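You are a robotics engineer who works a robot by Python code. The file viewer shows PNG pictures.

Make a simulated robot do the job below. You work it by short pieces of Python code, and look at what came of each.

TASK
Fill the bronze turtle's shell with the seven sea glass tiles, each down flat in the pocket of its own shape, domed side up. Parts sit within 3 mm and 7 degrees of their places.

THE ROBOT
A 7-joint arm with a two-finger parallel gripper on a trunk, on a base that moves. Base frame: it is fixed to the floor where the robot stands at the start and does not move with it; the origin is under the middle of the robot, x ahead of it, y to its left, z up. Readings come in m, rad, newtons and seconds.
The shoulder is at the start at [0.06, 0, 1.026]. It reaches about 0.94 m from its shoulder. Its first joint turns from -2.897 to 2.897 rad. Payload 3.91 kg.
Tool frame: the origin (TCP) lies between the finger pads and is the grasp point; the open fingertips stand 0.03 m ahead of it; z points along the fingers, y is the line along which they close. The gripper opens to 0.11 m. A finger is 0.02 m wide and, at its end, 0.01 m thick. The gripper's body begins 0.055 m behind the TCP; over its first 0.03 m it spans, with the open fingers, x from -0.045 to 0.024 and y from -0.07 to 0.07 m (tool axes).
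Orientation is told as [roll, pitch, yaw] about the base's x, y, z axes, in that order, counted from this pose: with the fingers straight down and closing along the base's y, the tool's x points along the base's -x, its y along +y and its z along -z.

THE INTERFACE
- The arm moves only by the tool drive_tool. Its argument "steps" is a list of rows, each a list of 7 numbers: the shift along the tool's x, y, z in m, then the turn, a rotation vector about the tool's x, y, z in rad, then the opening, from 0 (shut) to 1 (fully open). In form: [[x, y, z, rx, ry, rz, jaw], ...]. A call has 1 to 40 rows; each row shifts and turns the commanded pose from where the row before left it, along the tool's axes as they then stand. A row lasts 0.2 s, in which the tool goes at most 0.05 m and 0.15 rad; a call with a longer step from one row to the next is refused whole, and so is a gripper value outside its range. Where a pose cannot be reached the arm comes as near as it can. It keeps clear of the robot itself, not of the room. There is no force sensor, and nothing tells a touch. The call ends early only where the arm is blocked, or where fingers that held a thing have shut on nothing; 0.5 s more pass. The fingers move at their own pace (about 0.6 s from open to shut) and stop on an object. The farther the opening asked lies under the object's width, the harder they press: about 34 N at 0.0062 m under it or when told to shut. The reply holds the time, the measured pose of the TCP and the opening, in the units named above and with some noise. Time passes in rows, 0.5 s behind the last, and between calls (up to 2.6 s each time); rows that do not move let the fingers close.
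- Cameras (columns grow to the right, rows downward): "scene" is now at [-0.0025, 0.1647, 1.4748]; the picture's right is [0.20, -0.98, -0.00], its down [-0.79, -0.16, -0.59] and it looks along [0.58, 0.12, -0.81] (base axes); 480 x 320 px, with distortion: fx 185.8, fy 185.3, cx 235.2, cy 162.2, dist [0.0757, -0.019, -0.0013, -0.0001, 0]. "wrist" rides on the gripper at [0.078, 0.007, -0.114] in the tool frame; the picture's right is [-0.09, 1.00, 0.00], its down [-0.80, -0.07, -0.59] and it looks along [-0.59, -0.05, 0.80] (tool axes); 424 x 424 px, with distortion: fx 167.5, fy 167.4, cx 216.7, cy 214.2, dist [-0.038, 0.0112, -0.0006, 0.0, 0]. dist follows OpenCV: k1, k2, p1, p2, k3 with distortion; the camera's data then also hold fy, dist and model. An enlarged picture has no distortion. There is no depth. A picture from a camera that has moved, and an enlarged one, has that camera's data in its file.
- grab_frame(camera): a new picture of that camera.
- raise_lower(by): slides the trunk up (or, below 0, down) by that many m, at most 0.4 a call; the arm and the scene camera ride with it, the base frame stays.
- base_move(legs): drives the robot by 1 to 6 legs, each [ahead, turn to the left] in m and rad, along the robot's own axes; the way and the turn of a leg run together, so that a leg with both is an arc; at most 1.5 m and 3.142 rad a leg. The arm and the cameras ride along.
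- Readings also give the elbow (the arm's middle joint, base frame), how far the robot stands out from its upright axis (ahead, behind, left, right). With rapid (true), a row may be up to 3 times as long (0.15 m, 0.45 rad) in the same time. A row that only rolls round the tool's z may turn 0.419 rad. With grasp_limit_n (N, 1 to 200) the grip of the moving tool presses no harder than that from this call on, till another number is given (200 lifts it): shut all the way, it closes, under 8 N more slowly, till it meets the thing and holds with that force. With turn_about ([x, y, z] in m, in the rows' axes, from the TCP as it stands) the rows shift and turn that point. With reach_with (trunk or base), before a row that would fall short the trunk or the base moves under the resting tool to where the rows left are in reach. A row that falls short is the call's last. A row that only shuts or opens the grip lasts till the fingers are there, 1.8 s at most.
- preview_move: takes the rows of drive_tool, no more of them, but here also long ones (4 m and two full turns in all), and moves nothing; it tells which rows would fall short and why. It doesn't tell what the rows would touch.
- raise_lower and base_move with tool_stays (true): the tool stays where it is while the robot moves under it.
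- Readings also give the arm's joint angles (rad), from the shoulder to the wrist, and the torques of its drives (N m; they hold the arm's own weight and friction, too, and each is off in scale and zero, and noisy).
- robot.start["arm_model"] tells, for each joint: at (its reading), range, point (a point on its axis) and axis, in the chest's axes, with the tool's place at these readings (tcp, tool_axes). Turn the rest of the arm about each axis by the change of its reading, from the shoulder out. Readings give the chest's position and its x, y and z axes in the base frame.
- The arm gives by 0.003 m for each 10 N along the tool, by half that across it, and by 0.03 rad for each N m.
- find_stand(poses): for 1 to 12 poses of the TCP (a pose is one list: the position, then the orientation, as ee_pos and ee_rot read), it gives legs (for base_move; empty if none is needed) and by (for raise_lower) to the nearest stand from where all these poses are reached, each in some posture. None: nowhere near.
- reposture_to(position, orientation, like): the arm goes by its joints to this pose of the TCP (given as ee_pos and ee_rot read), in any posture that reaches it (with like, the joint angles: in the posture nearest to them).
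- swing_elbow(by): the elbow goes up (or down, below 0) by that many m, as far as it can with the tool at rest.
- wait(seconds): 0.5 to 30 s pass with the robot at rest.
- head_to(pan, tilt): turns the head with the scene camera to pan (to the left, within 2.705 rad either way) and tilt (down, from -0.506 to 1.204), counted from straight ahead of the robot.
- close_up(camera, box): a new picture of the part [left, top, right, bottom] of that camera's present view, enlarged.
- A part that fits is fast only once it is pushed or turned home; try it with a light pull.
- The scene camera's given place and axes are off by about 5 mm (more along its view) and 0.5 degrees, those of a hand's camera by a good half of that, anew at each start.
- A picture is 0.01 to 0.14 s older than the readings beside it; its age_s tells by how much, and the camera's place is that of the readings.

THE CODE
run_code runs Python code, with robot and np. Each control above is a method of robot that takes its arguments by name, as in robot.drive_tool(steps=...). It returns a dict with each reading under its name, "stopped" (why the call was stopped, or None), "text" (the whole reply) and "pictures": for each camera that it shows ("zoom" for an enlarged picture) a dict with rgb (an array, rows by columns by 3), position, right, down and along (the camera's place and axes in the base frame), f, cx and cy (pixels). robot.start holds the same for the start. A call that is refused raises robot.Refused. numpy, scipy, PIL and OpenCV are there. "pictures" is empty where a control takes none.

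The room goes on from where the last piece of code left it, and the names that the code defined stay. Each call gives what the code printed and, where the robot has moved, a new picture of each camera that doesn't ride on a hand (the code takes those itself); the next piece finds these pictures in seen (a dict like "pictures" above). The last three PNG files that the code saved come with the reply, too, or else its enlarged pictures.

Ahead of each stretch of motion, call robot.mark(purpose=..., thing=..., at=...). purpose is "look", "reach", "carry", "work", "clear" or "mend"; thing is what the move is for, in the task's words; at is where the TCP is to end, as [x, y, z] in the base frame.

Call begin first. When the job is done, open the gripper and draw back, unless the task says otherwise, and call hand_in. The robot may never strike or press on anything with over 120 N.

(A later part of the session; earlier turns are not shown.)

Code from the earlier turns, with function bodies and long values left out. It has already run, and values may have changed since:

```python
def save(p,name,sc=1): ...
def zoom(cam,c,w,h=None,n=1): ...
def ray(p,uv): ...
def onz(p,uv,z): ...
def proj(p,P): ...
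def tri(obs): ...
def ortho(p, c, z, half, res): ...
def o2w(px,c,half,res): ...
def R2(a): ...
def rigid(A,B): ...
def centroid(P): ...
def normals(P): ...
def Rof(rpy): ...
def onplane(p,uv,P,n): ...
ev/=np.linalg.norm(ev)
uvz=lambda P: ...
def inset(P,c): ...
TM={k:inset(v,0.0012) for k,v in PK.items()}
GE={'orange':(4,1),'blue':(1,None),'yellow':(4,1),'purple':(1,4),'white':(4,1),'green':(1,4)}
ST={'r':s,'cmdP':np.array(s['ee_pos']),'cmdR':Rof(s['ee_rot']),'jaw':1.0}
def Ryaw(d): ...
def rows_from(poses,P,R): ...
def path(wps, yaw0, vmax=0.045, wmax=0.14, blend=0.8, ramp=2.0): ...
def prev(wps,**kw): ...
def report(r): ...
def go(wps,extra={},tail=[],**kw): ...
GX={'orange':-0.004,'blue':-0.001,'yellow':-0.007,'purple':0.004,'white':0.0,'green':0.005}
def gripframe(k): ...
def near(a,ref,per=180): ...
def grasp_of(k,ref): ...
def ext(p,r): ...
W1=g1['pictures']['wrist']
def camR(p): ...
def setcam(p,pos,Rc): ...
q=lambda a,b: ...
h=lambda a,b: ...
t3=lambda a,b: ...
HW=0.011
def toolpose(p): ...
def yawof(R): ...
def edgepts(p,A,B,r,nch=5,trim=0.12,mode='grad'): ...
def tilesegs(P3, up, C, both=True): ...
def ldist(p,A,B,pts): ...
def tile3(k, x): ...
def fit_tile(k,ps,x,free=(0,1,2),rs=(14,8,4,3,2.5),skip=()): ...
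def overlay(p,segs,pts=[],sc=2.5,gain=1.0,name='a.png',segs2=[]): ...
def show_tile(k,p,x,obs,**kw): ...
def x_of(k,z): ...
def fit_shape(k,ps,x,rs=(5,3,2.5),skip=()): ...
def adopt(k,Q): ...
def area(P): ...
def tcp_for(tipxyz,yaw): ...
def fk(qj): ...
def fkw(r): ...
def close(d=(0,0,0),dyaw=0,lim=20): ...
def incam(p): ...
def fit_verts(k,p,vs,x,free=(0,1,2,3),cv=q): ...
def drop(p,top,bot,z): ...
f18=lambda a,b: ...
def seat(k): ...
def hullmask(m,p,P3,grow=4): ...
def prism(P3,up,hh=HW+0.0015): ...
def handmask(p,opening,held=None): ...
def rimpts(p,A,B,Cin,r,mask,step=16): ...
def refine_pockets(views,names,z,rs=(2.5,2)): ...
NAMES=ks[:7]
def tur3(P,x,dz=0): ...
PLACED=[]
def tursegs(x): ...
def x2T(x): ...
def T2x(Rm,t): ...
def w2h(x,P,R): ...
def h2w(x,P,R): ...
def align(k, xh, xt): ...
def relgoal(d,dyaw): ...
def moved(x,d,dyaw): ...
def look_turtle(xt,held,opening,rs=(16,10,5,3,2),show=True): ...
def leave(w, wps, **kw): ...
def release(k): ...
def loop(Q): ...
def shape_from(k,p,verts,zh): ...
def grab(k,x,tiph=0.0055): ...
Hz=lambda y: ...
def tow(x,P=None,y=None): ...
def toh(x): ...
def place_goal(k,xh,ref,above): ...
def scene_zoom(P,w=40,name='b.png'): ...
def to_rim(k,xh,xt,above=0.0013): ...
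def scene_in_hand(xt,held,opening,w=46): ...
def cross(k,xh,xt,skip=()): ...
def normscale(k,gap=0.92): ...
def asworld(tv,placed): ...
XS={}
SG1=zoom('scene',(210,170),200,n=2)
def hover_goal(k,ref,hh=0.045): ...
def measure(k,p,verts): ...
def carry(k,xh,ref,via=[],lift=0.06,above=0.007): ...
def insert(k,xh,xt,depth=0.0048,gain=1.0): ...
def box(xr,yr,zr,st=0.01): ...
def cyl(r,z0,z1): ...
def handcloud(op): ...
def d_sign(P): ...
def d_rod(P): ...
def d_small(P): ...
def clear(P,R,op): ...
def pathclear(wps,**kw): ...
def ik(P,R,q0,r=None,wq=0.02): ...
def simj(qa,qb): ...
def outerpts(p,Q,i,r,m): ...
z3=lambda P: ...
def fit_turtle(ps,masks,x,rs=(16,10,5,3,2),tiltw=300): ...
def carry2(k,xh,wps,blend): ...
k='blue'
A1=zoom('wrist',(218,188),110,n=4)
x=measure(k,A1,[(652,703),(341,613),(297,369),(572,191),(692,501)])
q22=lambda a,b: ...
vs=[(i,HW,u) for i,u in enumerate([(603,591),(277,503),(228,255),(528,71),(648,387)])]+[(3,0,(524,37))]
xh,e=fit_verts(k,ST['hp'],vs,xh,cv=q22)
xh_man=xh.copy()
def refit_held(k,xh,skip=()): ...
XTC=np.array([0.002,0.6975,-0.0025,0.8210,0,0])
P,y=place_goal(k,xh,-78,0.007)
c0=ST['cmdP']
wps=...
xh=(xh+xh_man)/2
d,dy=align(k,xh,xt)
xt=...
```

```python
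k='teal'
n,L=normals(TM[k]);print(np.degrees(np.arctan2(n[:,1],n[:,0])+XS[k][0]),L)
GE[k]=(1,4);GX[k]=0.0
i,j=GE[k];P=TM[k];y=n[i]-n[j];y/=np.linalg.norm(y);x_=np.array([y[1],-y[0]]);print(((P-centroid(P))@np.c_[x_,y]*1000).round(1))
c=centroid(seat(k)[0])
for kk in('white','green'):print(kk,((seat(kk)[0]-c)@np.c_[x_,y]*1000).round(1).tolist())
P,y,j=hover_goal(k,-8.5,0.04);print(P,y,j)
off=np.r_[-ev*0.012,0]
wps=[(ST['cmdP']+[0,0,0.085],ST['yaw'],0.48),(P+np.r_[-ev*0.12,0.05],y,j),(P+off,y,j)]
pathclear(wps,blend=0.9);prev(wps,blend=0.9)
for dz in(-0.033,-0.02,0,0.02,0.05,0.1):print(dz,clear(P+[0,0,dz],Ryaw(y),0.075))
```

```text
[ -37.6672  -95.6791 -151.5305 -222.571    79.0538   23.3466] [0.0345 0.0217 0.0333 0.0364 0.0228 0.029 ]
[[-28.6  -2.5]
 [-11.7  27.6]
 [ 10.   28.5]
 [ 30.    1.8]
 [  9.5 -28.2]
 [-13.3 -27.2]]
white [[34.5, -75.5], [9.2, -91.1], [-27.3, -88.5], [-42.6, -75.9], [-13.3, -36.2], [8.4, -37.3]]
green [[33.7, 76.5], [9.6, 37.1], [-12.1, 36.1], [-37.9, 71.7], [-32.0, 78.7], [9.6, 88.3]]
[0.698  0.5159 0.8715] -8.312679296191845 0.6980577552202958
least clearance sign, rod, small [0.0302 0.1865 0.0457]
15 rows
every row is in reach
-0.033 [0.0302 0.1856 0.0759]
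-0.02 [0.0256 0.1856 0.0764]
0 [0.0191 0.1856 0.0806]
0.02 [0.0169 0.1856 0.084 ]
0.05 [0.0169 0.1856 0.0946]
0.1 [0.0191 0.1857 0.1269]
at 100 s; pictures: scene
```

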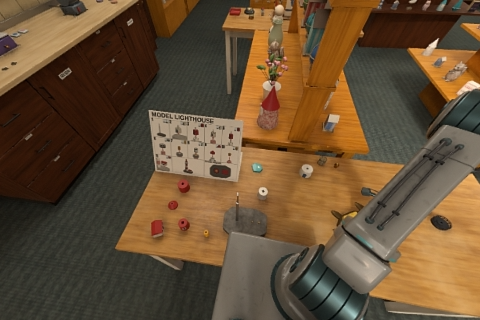

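```python
r=release('blue');PLACED.append('blue')
robot.mark(purpose='reach',thing='teal sea glass tile',at=(P-[0,0,.033]).tolist())
wps=[(ST['cmdP']+[0,0,0.09],ST['yaw'],ST['jaw']),(P+np.r_[-ev*0.12,0.055],y,j),(P+off,y,j)]
r=go(wps,blend=0.9)
A1=zoom('wrist',(222,188),110,n=4);save(A1,'a.png',2.5);print(toolpose(A1)[0]);PS6=scene_zoom(XTC[1:4],80);scene_zoom(P+[0,0,.1],130,'c.png');
```

```text
t 101.0 stopped None pos [0.7518, 0.0092, 0.8462] rot [ -0.11   0.   -78.55] open 0.0532 | err mm [-0.6 -0.5 -0.6]
  q [0.592, 0.864, -0.234, 1.99, 0.538, 0.349, 0.565] tau [-0.56, -20.73, -1.47, -3.01, 0.12, -0.03, 0.12] elbow [0.6366, 0.1055, 1.3712] chest [0.2724, 0.1313, 1.1506]
t 104.4 stopped None pos [0.7024, 0.5069, 0.8703] rot [-0.11  0.06 -8.42] open 0.0755 | err mm [-1.3  1.6 -1.2]
  q [-0.396, 0.876, -0.127, 1.78, 0.197, 0.499, 0.737] tau [-0.45, -21.33, -0.59, -4.81, 0.07, 0.11, 0.09] elbow [0.5396, 0.3915, 1.3642] chest [0.2722, 0.1316, 1.1506]
[0.7008 0.5047 0.8706]
at 104 s; pictures: scene, a.png, b.png, c.png
```

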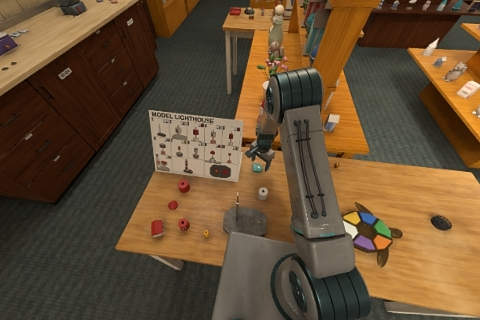

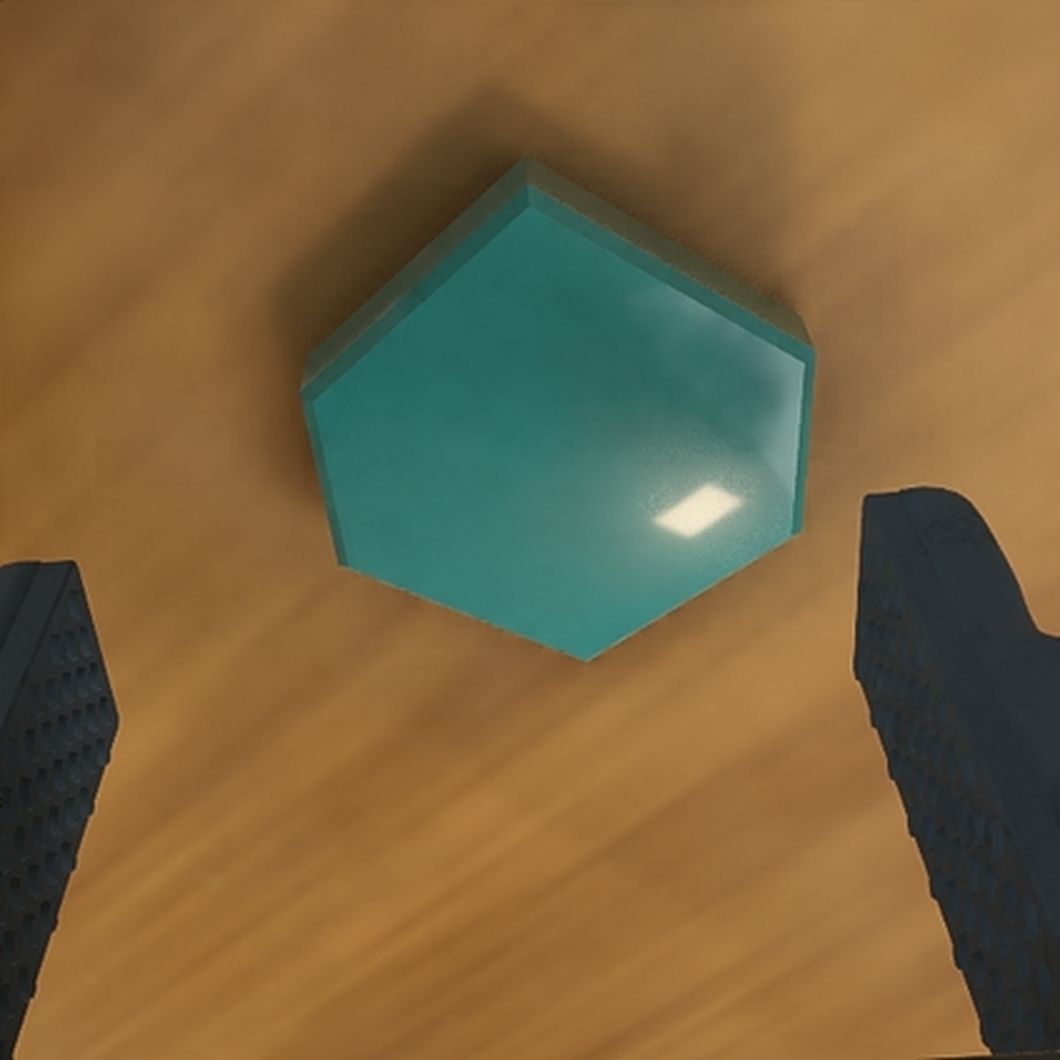

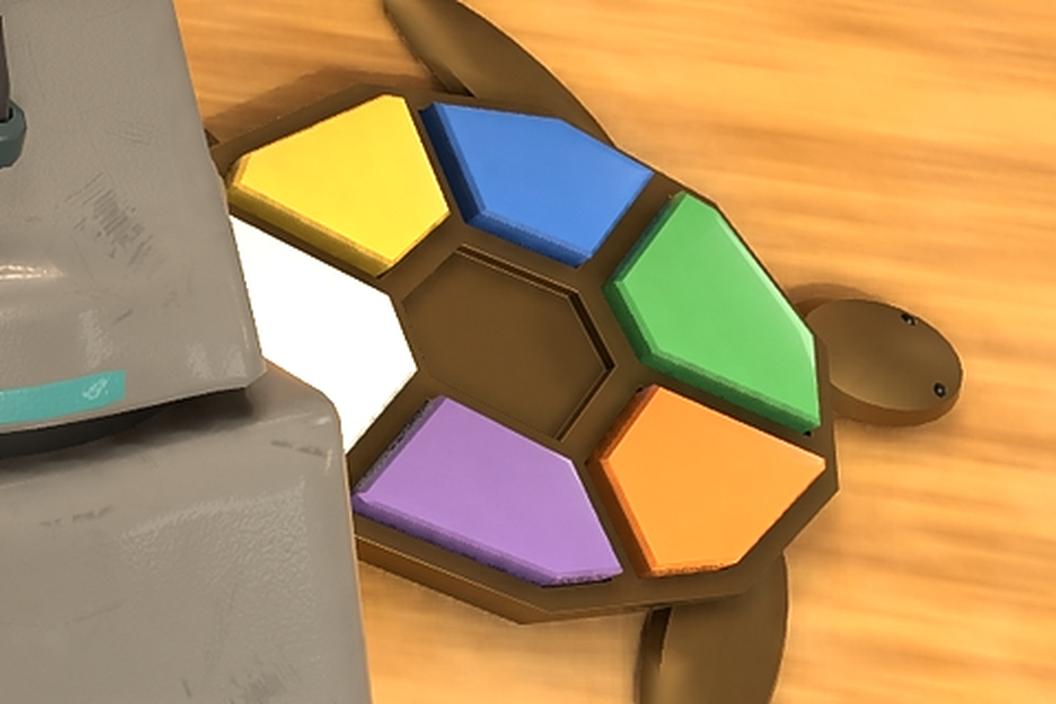

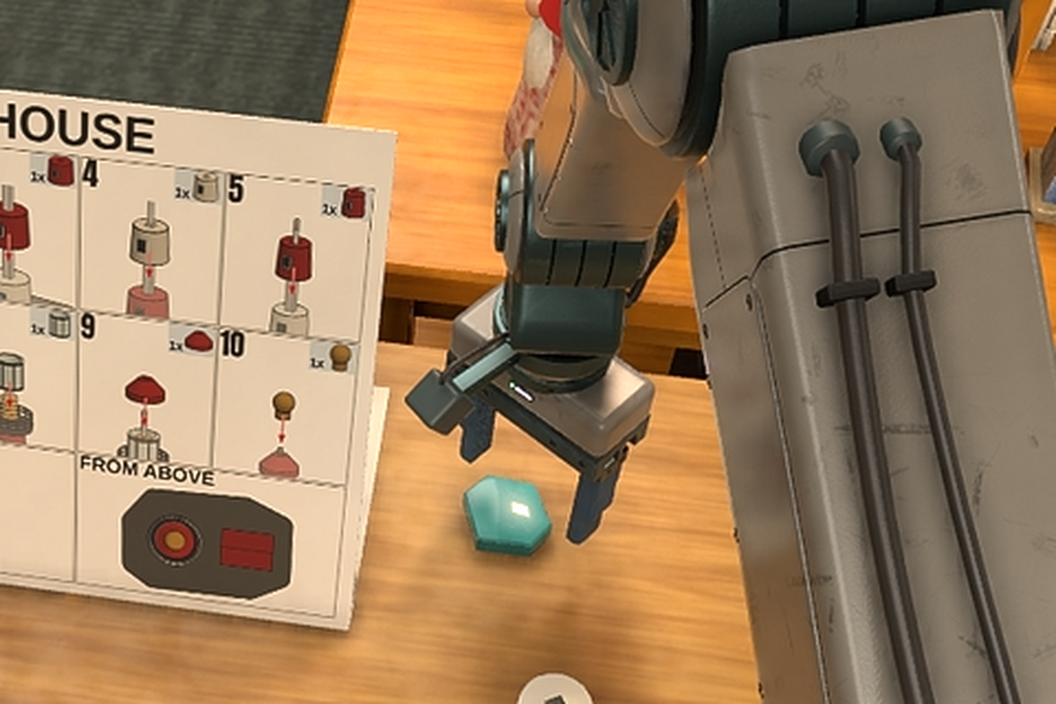

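```python
x=measure(k,A1,[(587,662),(338,565),(300,393),(530,183),(816,350),(803,531)])
keep=TM[k].copy();TM[k]=np.roll(keep,3,0);print('half turn',seat(k)[1].round(1).tolist());TM[k]=keep
assert 0.805<x[3]+ST['cmdP'][2]<0.8095 and seat(k)[1].min()>0.5
xh=grab(k,x,tiph=0.0069)
```

```text
teal vs old 0.64 size 0.04745128223952196 0.04737211874044229 gaps [[0.6, 0.6], [0.6, 0.6], [0.7, 0.8], [0.6, 0.6], [0.8, 0.6], [0.7, 0.7]]
gap 0.65 scale 0.9895
[-0.7146 -0.0012  0.0102 -0.0637  0.      0.    ] table at 0.8077645067723154
half turn [[-0.7, 2.5], [0.1, 2.0], [-0.5, 2.6], [2.3, -0.5], [2.1, 0.0], [2.7, -0.7]]
move [-0.0042  0.0099 -0.0313] 0.6531080883373761 width 0.05627955186351179
t 106.5 stopped None pos [0.7005, 0.5157, 0.8392] rot [-0.29 -0.06 -7.68] open 0.056 | err mm [-0.5 -0.  -1. ]
  q [-0.403, 0.951, -0.115, 1.738, 0.202, 0.466, 0.738] tau [-0.39, -22.24, -0.6, -4.72, 0.04, -0.01, 0.14] elbow [0.5489, 0.4046, 1.342] chest [0.2723, 0.1315, 1.1506]
pred [-0.726   0.003   0.0002 -0.0324  0.      0.    ] fit [-0.7256  0.0019 -0.0002 -0.0336  0.      0.    ] 0.26596754765183617
at 107 s; pictures: scene, a.png
```

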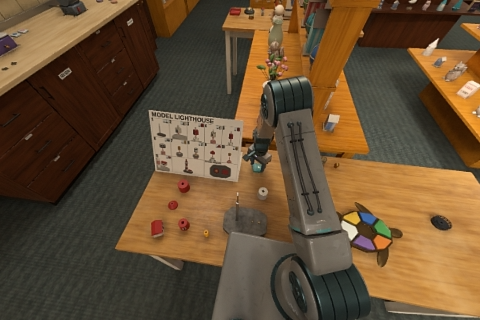

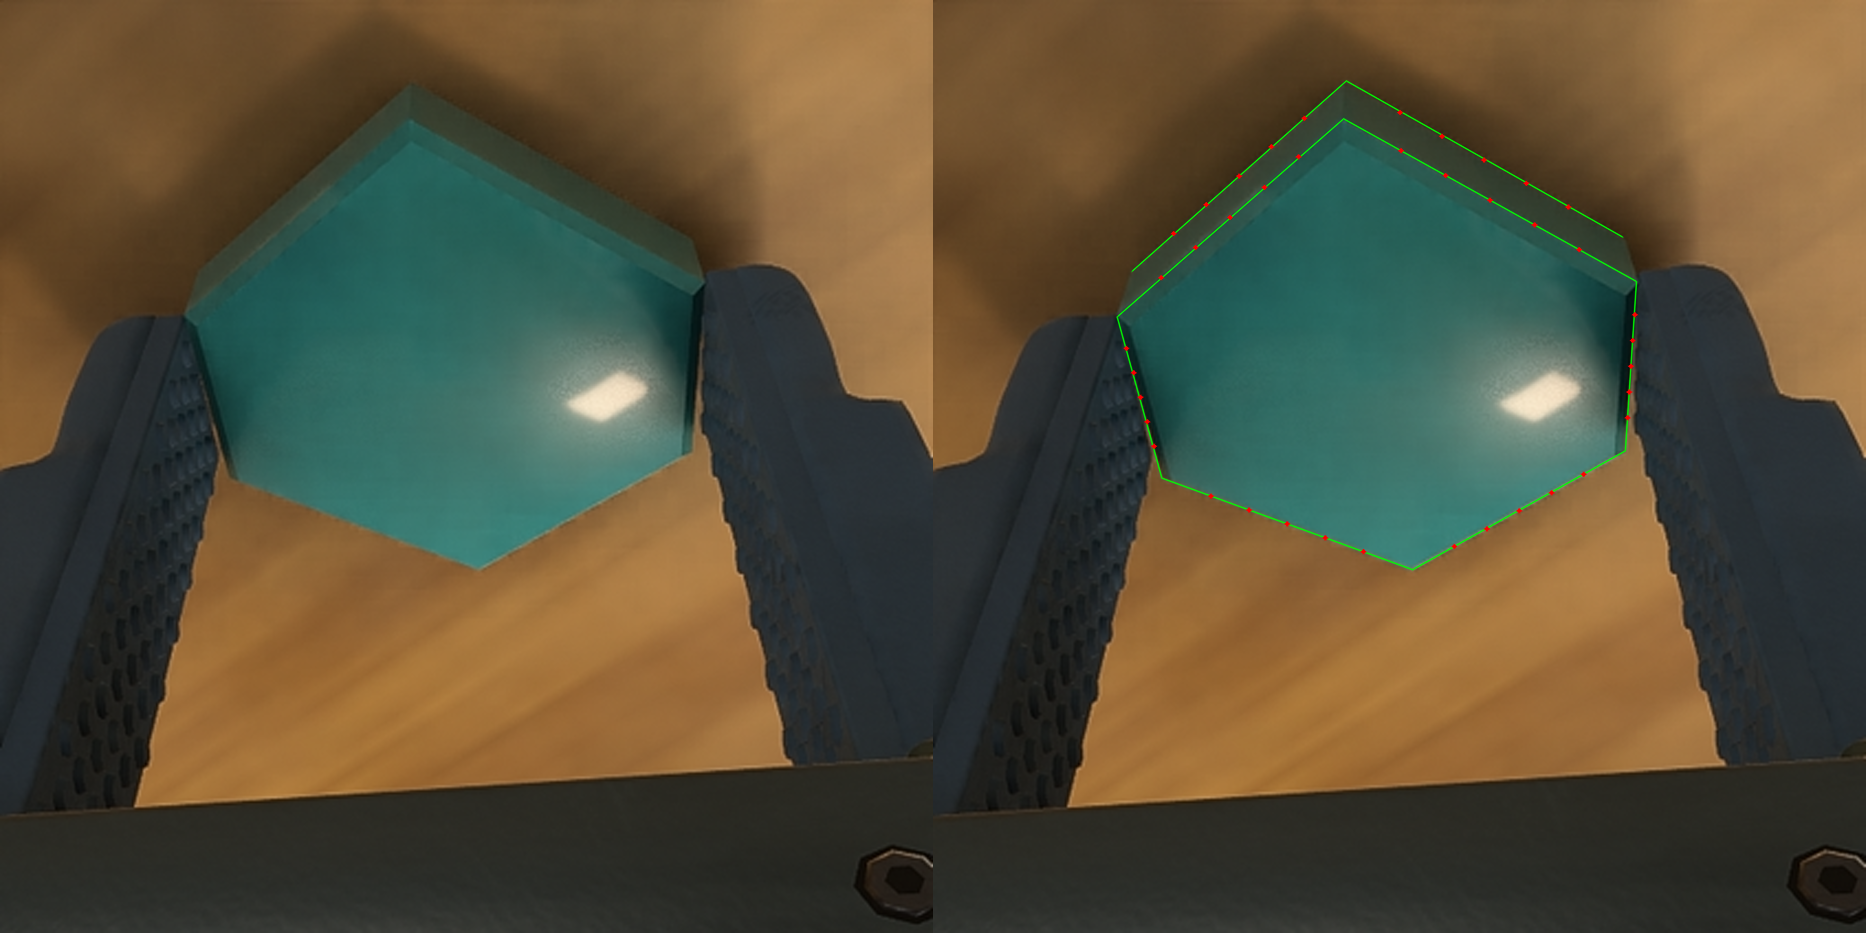

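```python
XTC=np.array([0.002,0.6980,-0.0024,0.8208,0,0])
P,y=place_goal(k,xh,41,0.008);print(P,y)
robot.mark(purpose='carry',thing='teal sea glass tile',at=(P-[0,0,0.006]).tolist())
r=go([(ST['cmdP']+np.r_[-ev*0.008,0.025],ST['yaw'],0)],vmax=0.02)
x2=refit_held(k,xh);assert np.abs(x2-xh)[1:4].max()<0.0005
wps=[(ST['cmdP']+np.r_[-ev*0.08,0.06],ST['yaw'],0),(P+[0,0,0.06],y,0),(P,y,0)]
xh,xt=carry2(k,xh,wps,0.7)
```

```text
[0.6966 0.0029 0.8624] 40.92892540527387
t 107.6 stopped None pos [0.7052, 0.5091, 0.865] rot [-0.17 -0.06 -7.68] open 0.056 | err mm [ 0.5  0.4 -0.2]
  q [-0.394, 0.894, -0.124, 1.763, 0.195, 0.499, 0.728] tau [-0.23, -21.81, -1.11, -4.98, 0.01, 0.13, 0.13] elbow [0.5435, 0.3915, 1.3588] chest [0.2723, 0.1316, 1.1506]
held [-0.7262  0.002  -0.0002 -0.0338  0.      0.    ] change mm [ 0.05 -0.01 -0.13] rms 0.27
least clearance sign, rod, small [0.0389 0.1897 0.0627]
15 rows
every row is in reach
t 110.9 stopped None pos [0.6971, 0.002, 0.8625] rot [-0.17  0.23 40.91] open 0.056 | err mm [ 0.5 -0.9  0.1]
  q [0.92, 0.763, 0.091, 2.166, -0.307, 0.225, -0.819] tau [-0.86, -19.34, 0.64, -2.55, 0.06, 0.01, 0.13] elbow [0.5884, 0.0303, 1.3966] chest [0.2725, 0.1311, 1.1506]
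held [-0.7255  0.0019 -0.0002 -0.0336  0.      0.    ] change mm [-0.04 -0.03  0.06] rms 0.33
turtle in hand [-0.7155  0.0003 -0.0052 -0.0402  0.0006 -0.0039] rms 0.54 109 | world [-0.0017  0.7016 -0.0017  0.8207 -0.0013 -0.0017]
align (array([-0.0002, -0.0004, -0.0066]), np.float64(-0.1865671103211954)) [-0.0011  0.6981 -0.0029  0.8222  0.      0.    ]
at 111 s; pictures: scene, a.png, b.png
```

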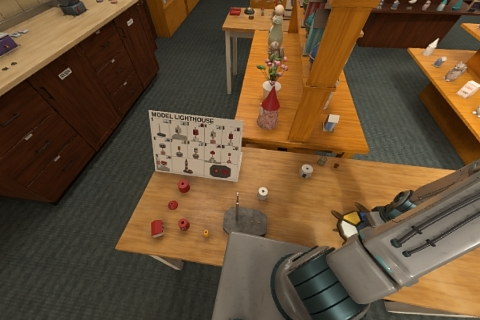

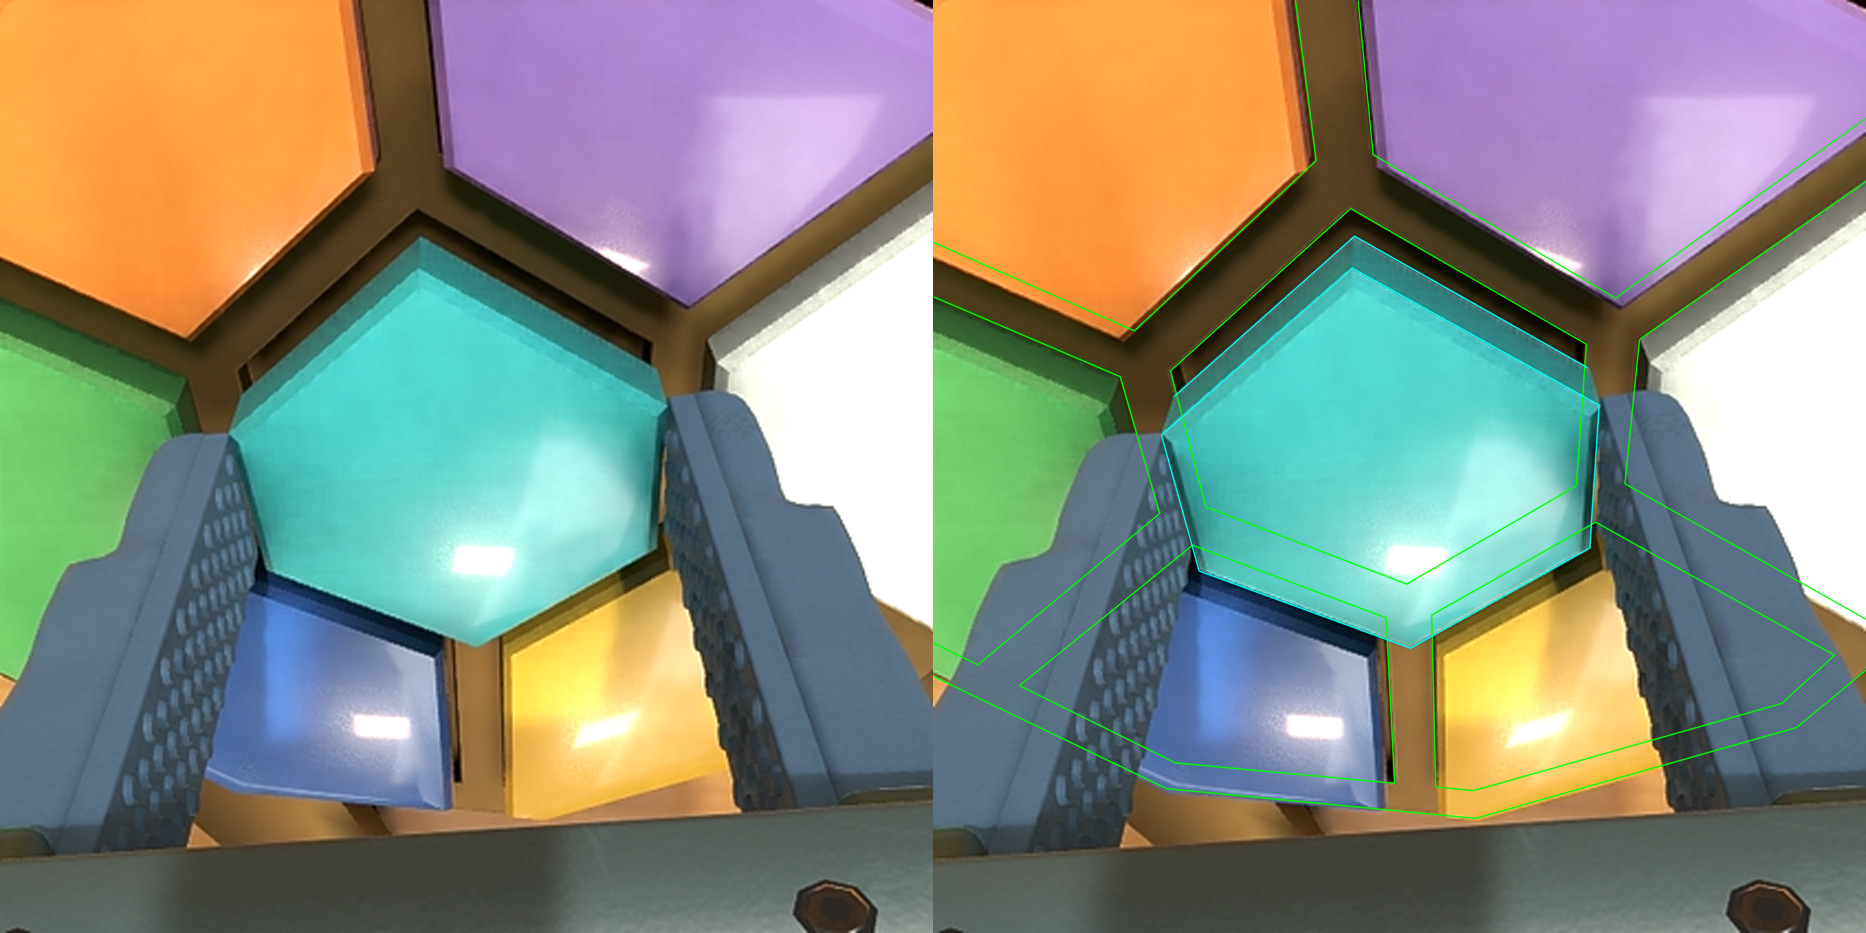

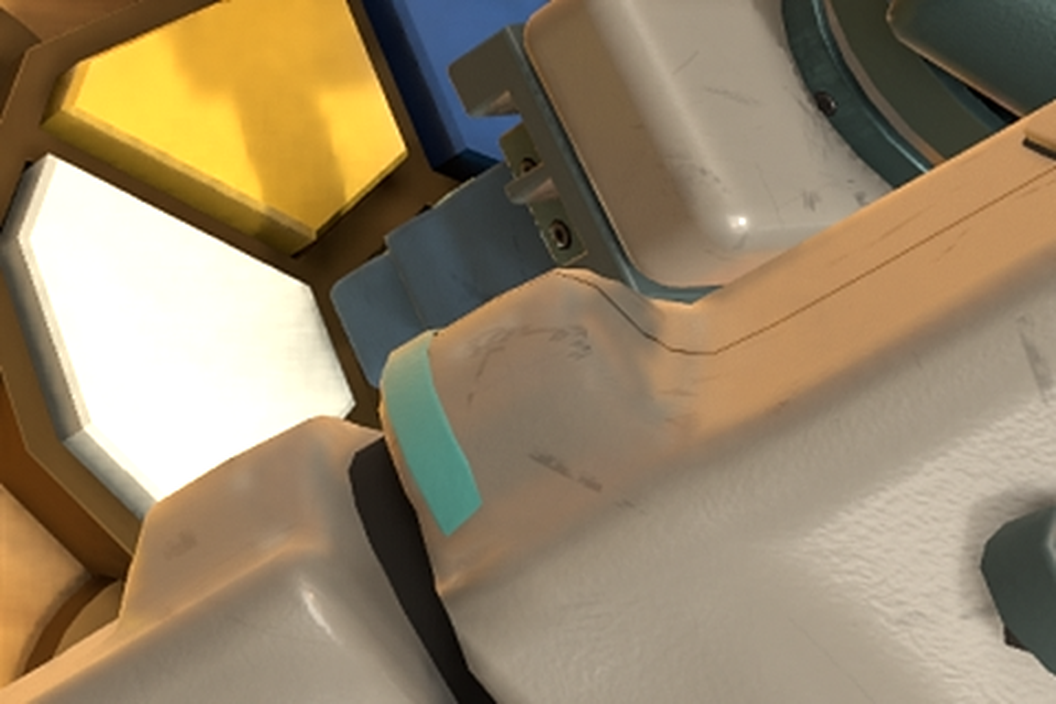

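```python
xt=to_rim(k,xh,xt,above=0.0010)
```

```text
t 111.6 stopped None pos [0.6982, 0.0031, 0.8564] rot [-0.17  0.23 40.91] open 0.056 | err mm [ 1.5  0.6 -0.4]
  q [0.915, 0.777, 0.086, 2.161, -0.309, 0.216, -0.817] tau [-0.78, -19.0, 0.55, -2.72, 0.02, -0.02, 0.15] elbow [0.5899, 0.0289, 1.3974] chest [0.2725, 0.1312, 1.1506]
turtle in hand [-0.7144  0.0002 -0.0052 -0.0349  0.0004 -0.0044] rms 0.59 99 | world [-0.      0.7008 -0.0001  0.8215 -0.0006 -0.0033]
align (array([-0.0004, -0.0004, -0.0014]), np.float64(-0.12364229226165897))
at 112 s; pictures: scene, a.png, b.png
```

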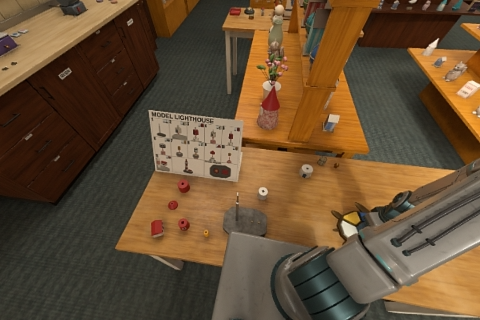

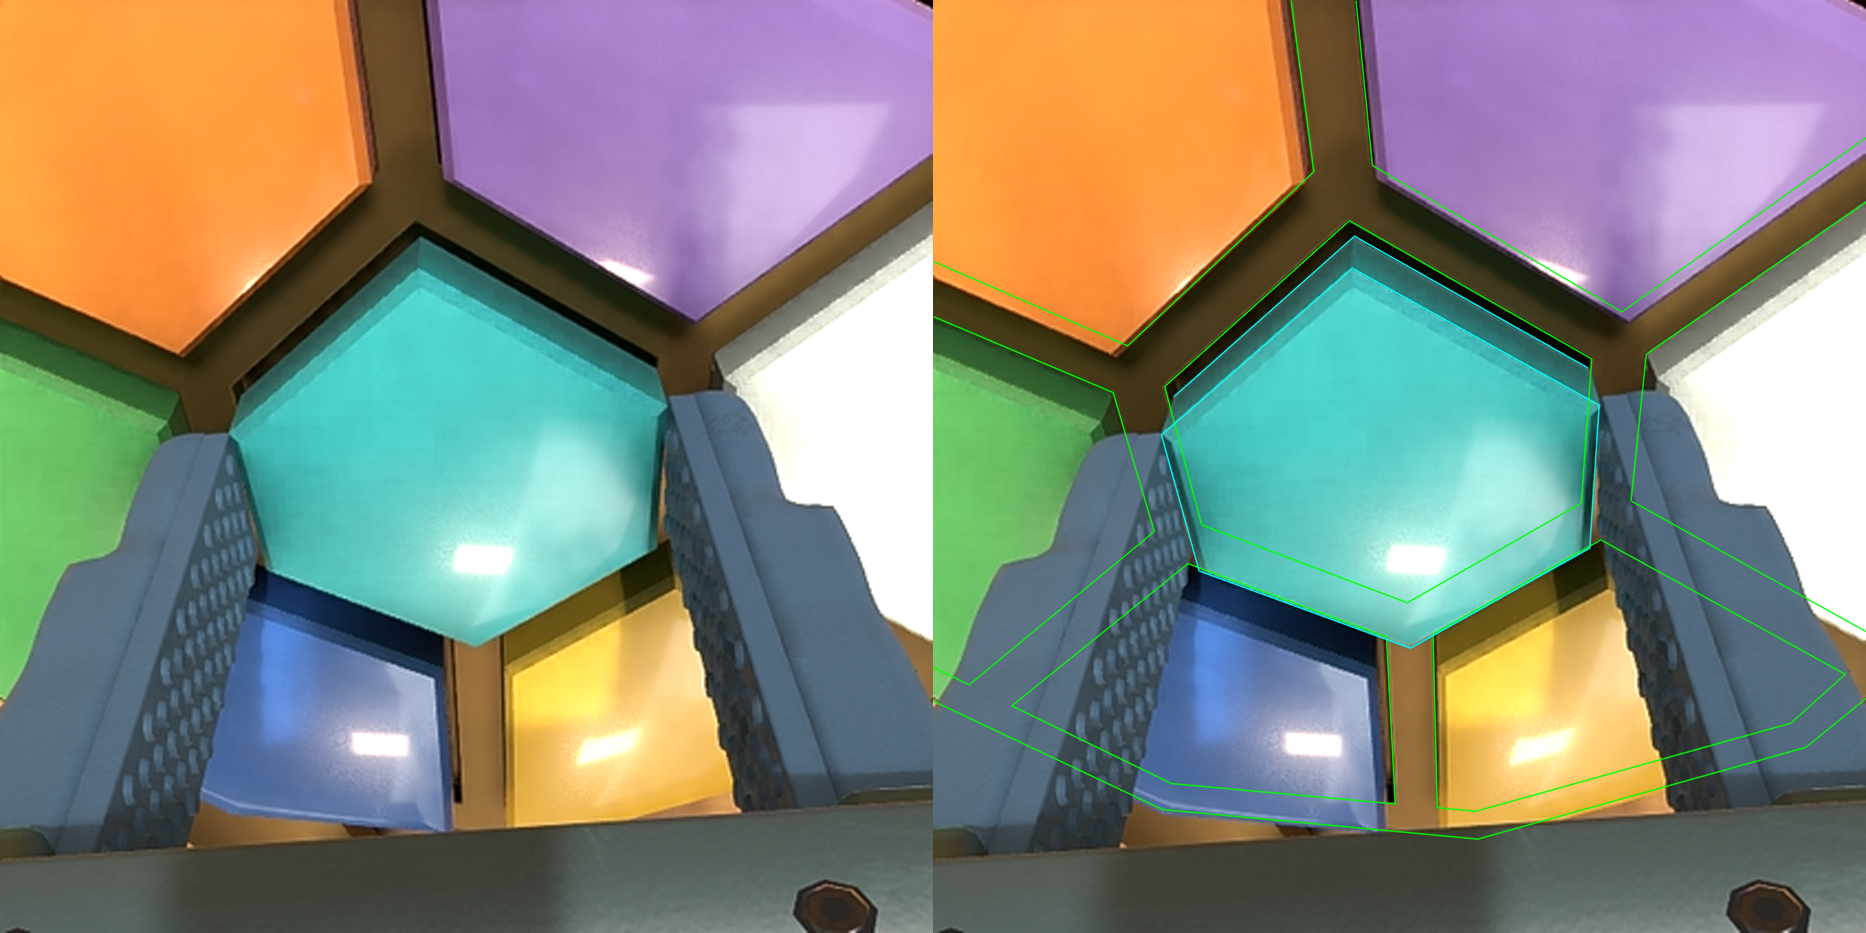

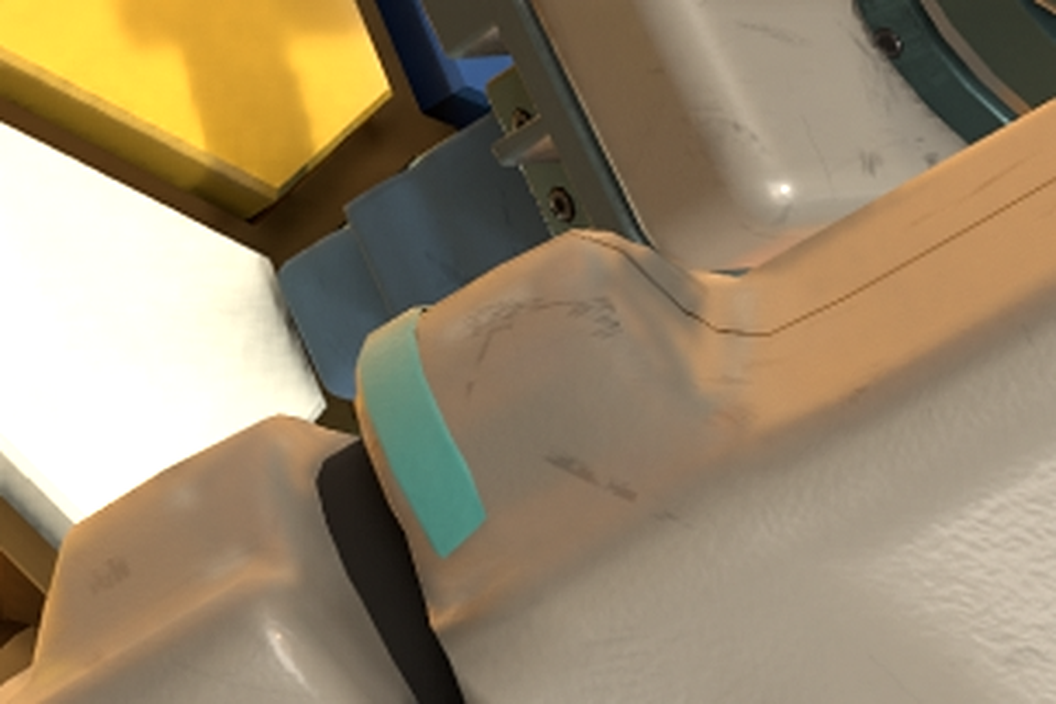

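```python
d=np.array([-0.0004,-0.0004,-0.0004]);P,y=relgoal(d,0)
ps=[(P,Ryaw(y),0),(P,Ryaw(y),0),(P,Ryaw(y),(0.056+0.0055)/0.11)]
r=robot.drive_tool(steps=rows_from(ps,ST['cmdP'],ST['cmdR']));ST.update(r=r,cmdP=P,jaw=ps[-1][2]);report(r)
PLACED.append('teal')
xt=look_turtle(moved(xt,d,0),None,r['opening'],rs=(5,3,2),show=False)
p=incam(zoom('wrist',(218,195),130,n=4))
S2=[sg for kk in NAMES for sg in loop(tur3(seat(kk)[0],xt,0.0074))]
save(np.hstack([overlay(p,[],sc=2.2,gain=1.3,name=None),overlay(p,[],sc=2.2,gain=1.3,segs2=S2,name=None)]),'a.png')
```

```text
t 112.5 stopped None pos [0.6975, 0.0009, 0.8562] rot [-0.11 -0.23 40.85] open 0.0608 | err mm [ 0.8 -1.  -0.2]
  q [0.93, 0.778, 0.094, 2.162, -0.311, 0.209, -0.826] tau [0.01, -18.42, 0.7, -2.53, 0.07, -0.02, 0.13] elbow [0.5868, 0.0237, 1.3961] chest [0.2724, 0.1313, 1.1506]
turtle in hand [-0.7147  0.0011 -0.0041 -0.0346 -0.0001 -0.0038] rms 0.66 77 | world [ 0.0002  0.7004 -0.0012  0.8207  0.0049 -0.0058]
at 113 s; pictures: scene, a.png
```

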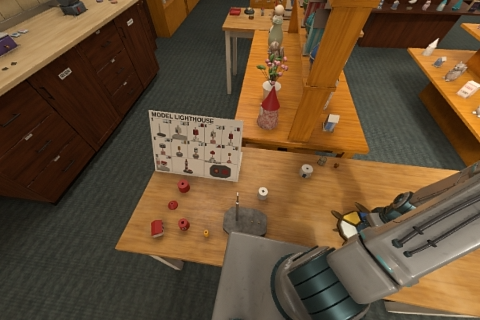

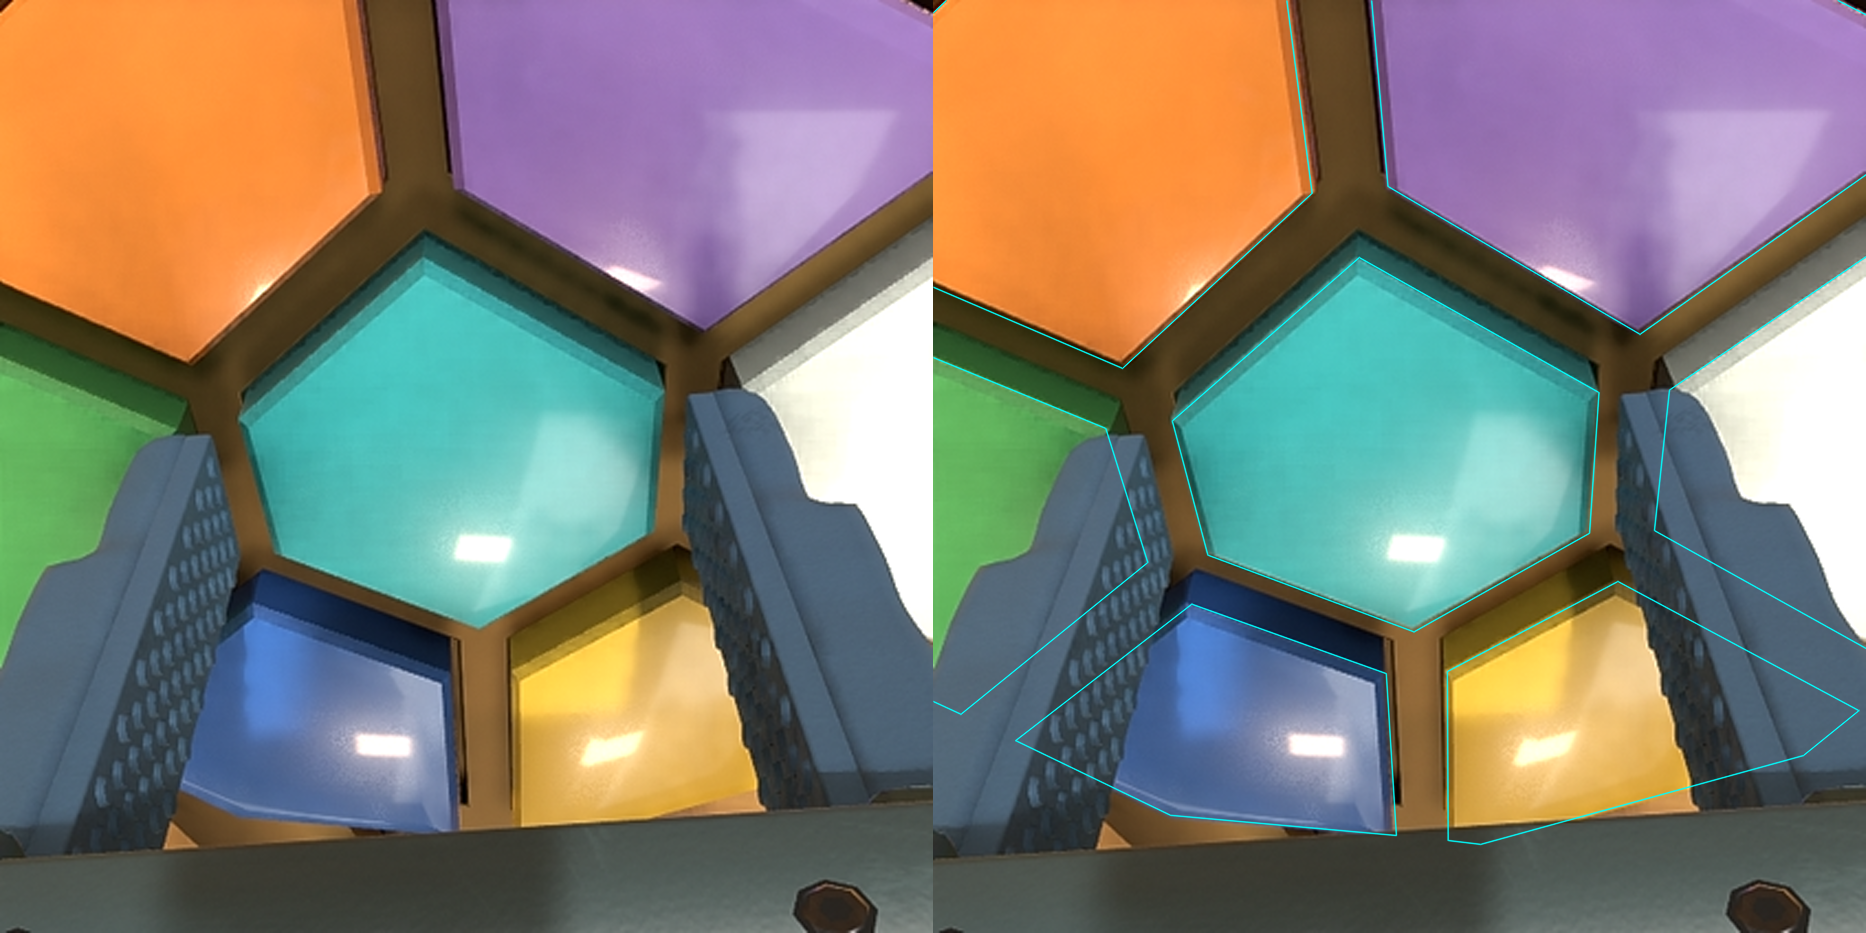

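```python
Pe=np.array([0.58,-0.15,1.0])
wps=[(ST['cmdP']+[0,0,0.03],ST['yaw'],ST['jaw']),(ST['cmdP']+[0,0,0.08],ST['yaw'],0.7),(Pe,ST['yaw'],1.0)]
assert 'every row is in reach' in prev(wps,blend=0.5)['text']
robot.mark(purpose='clear',thing='teal sea glass tile',at=Pe.tolist())
r=go(wps,blend=0.5)
xt=look_turtle(toh(XTC),None,r['opening'],rs=(14,10,5,3,2),show=False)
uv=proj(incam(W1),xt[1:4])[0];p=incam(zoom('wrist',uv,115,n=5))
S2=[sg for kk in NAMES for sg in loop(tur3(seat(kk)[0],xt,0.0074))]
save(np.hstack([overlay(p,[],sc=2.2,gain=1.1,name=None),overlay(p,[],sc=2.2,gain=1.1,segs2=S2,name=None)]),'a.png')
PS7=scene_zoom(XTC[1:4],90)
SG2=zoom('scene',(210,170),200,n=2);save(np.hstack([SG1['rgb'],SG2['rgb']]),'c.png',2)
```

```text
9 rows
every row is in reach
t 114.8 stopped None pos [0.5797, -0.1498, 1.0002] rot [-0.11 -0.23 40.85] open 0.108 | err mm [-0.3  0.2  0.2]
  q [1.574, 0.419, 0.279, 2.194, -0.209, 0.552, -1.403] tau [-0.23, -14.73, 0.94, -5.09, -0.02, 0.15, 0.14] elbow [0.4156, -0.0084, 1.4851] chest [0.2723, 0.1312, 1.1506]
turtle in hand [-0.7145  0.1861  0.034  -0.1784 -0.0002 -0.0077] rms 0.39 69 | world [-0.0003  0.6998 -0.0014  0.8226  0.0075 -0.0115]
at 115 s; pictures: scene, a.png, b.png, c.png
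```

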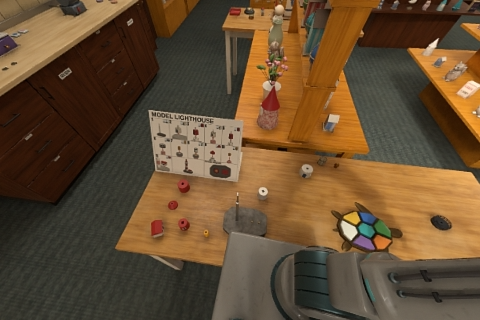

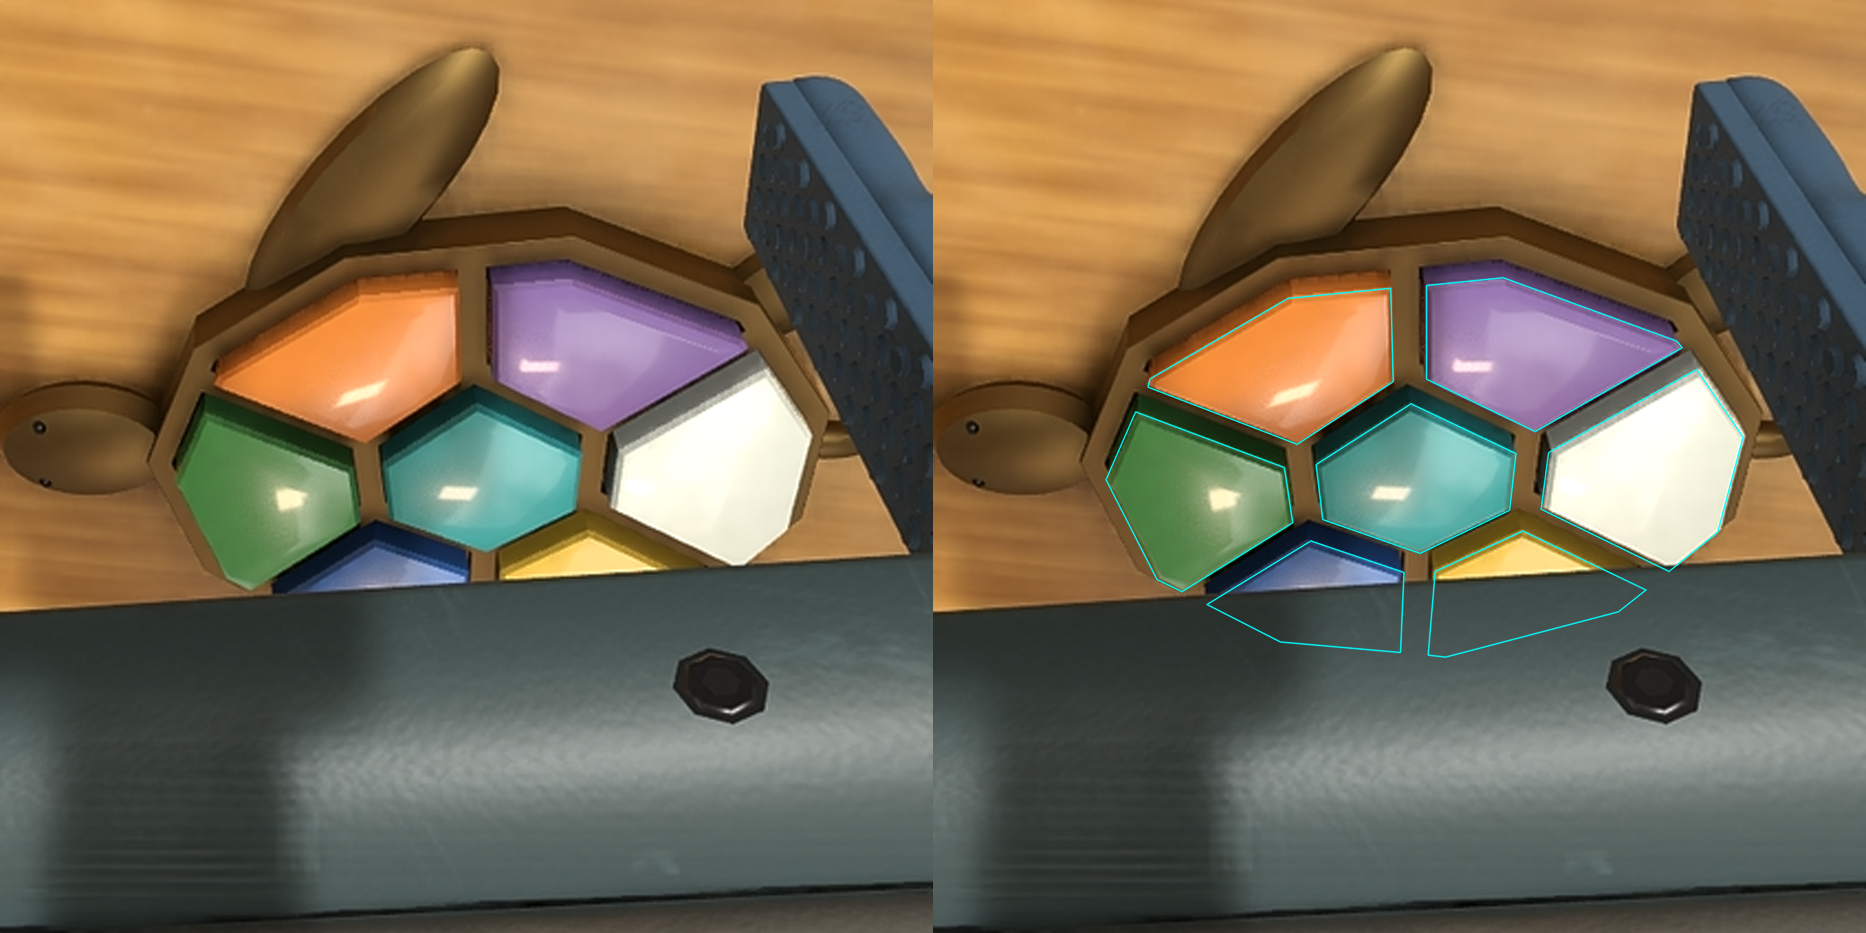

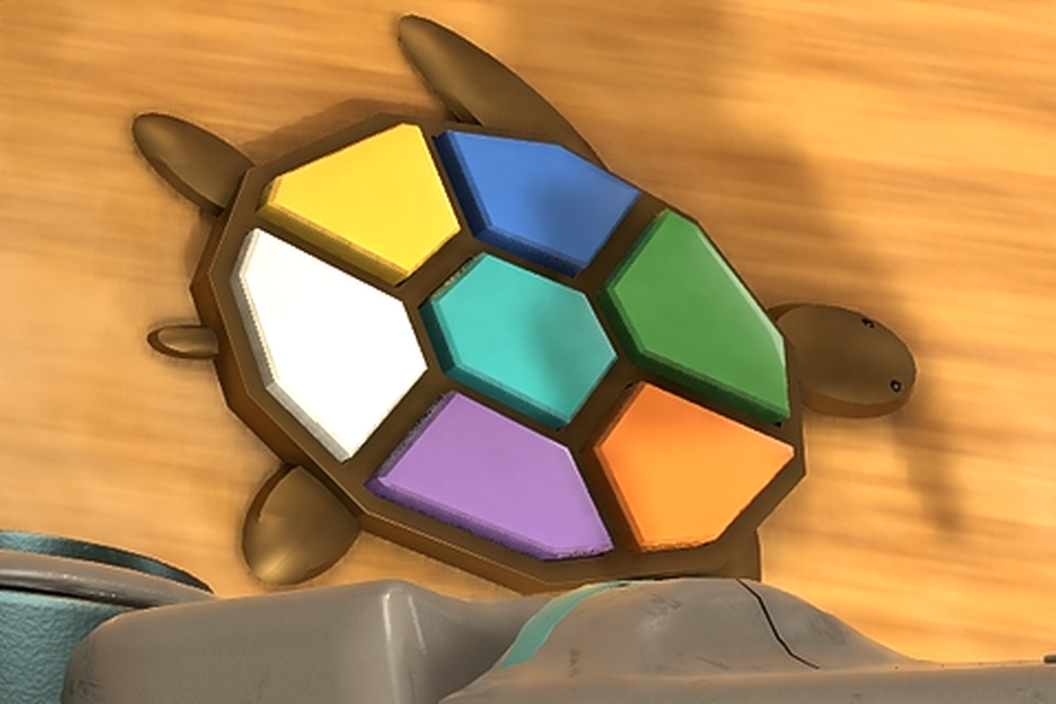

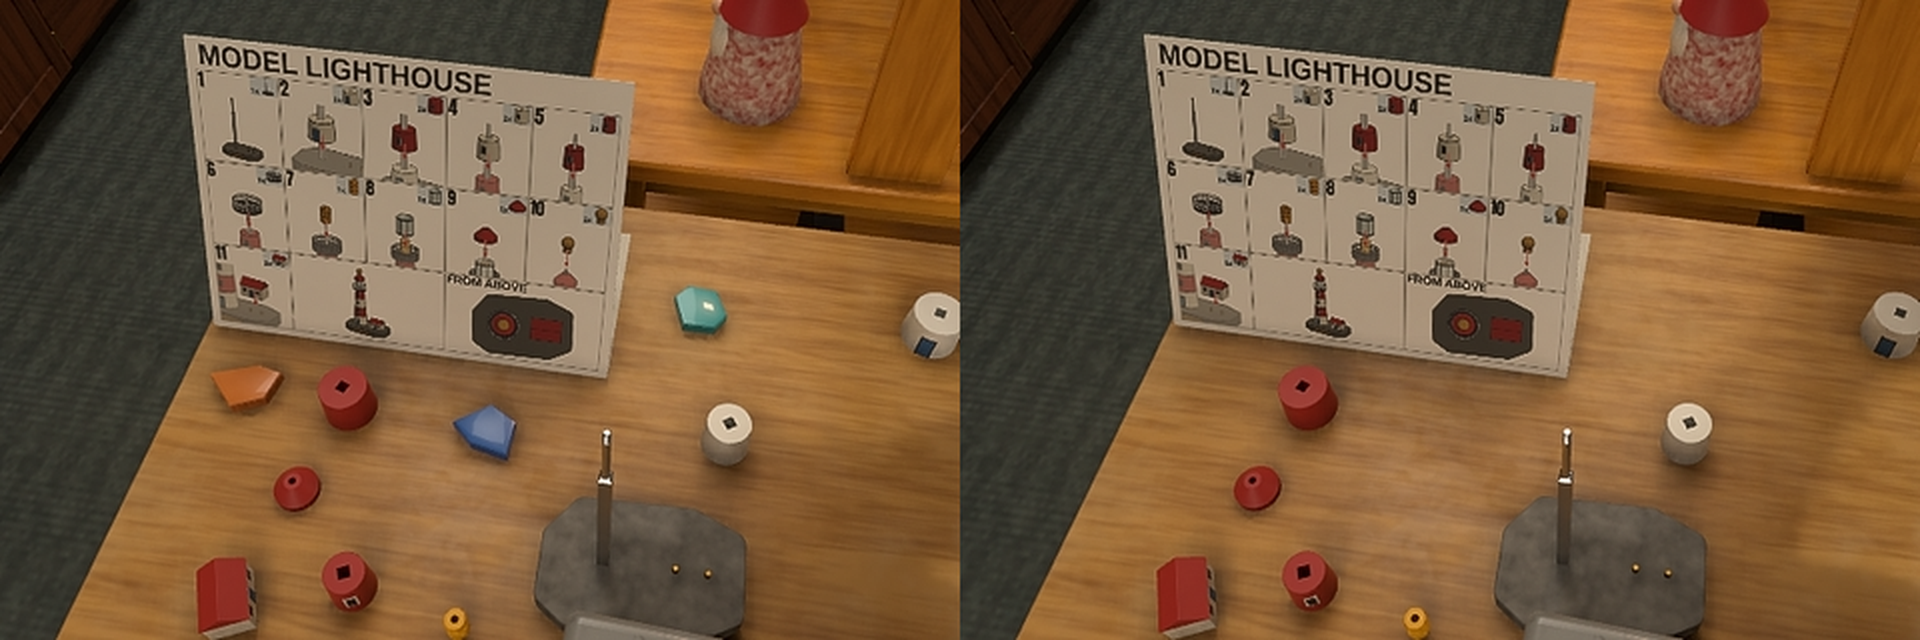

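Request:
hand_in()

```text
Handed in.
```

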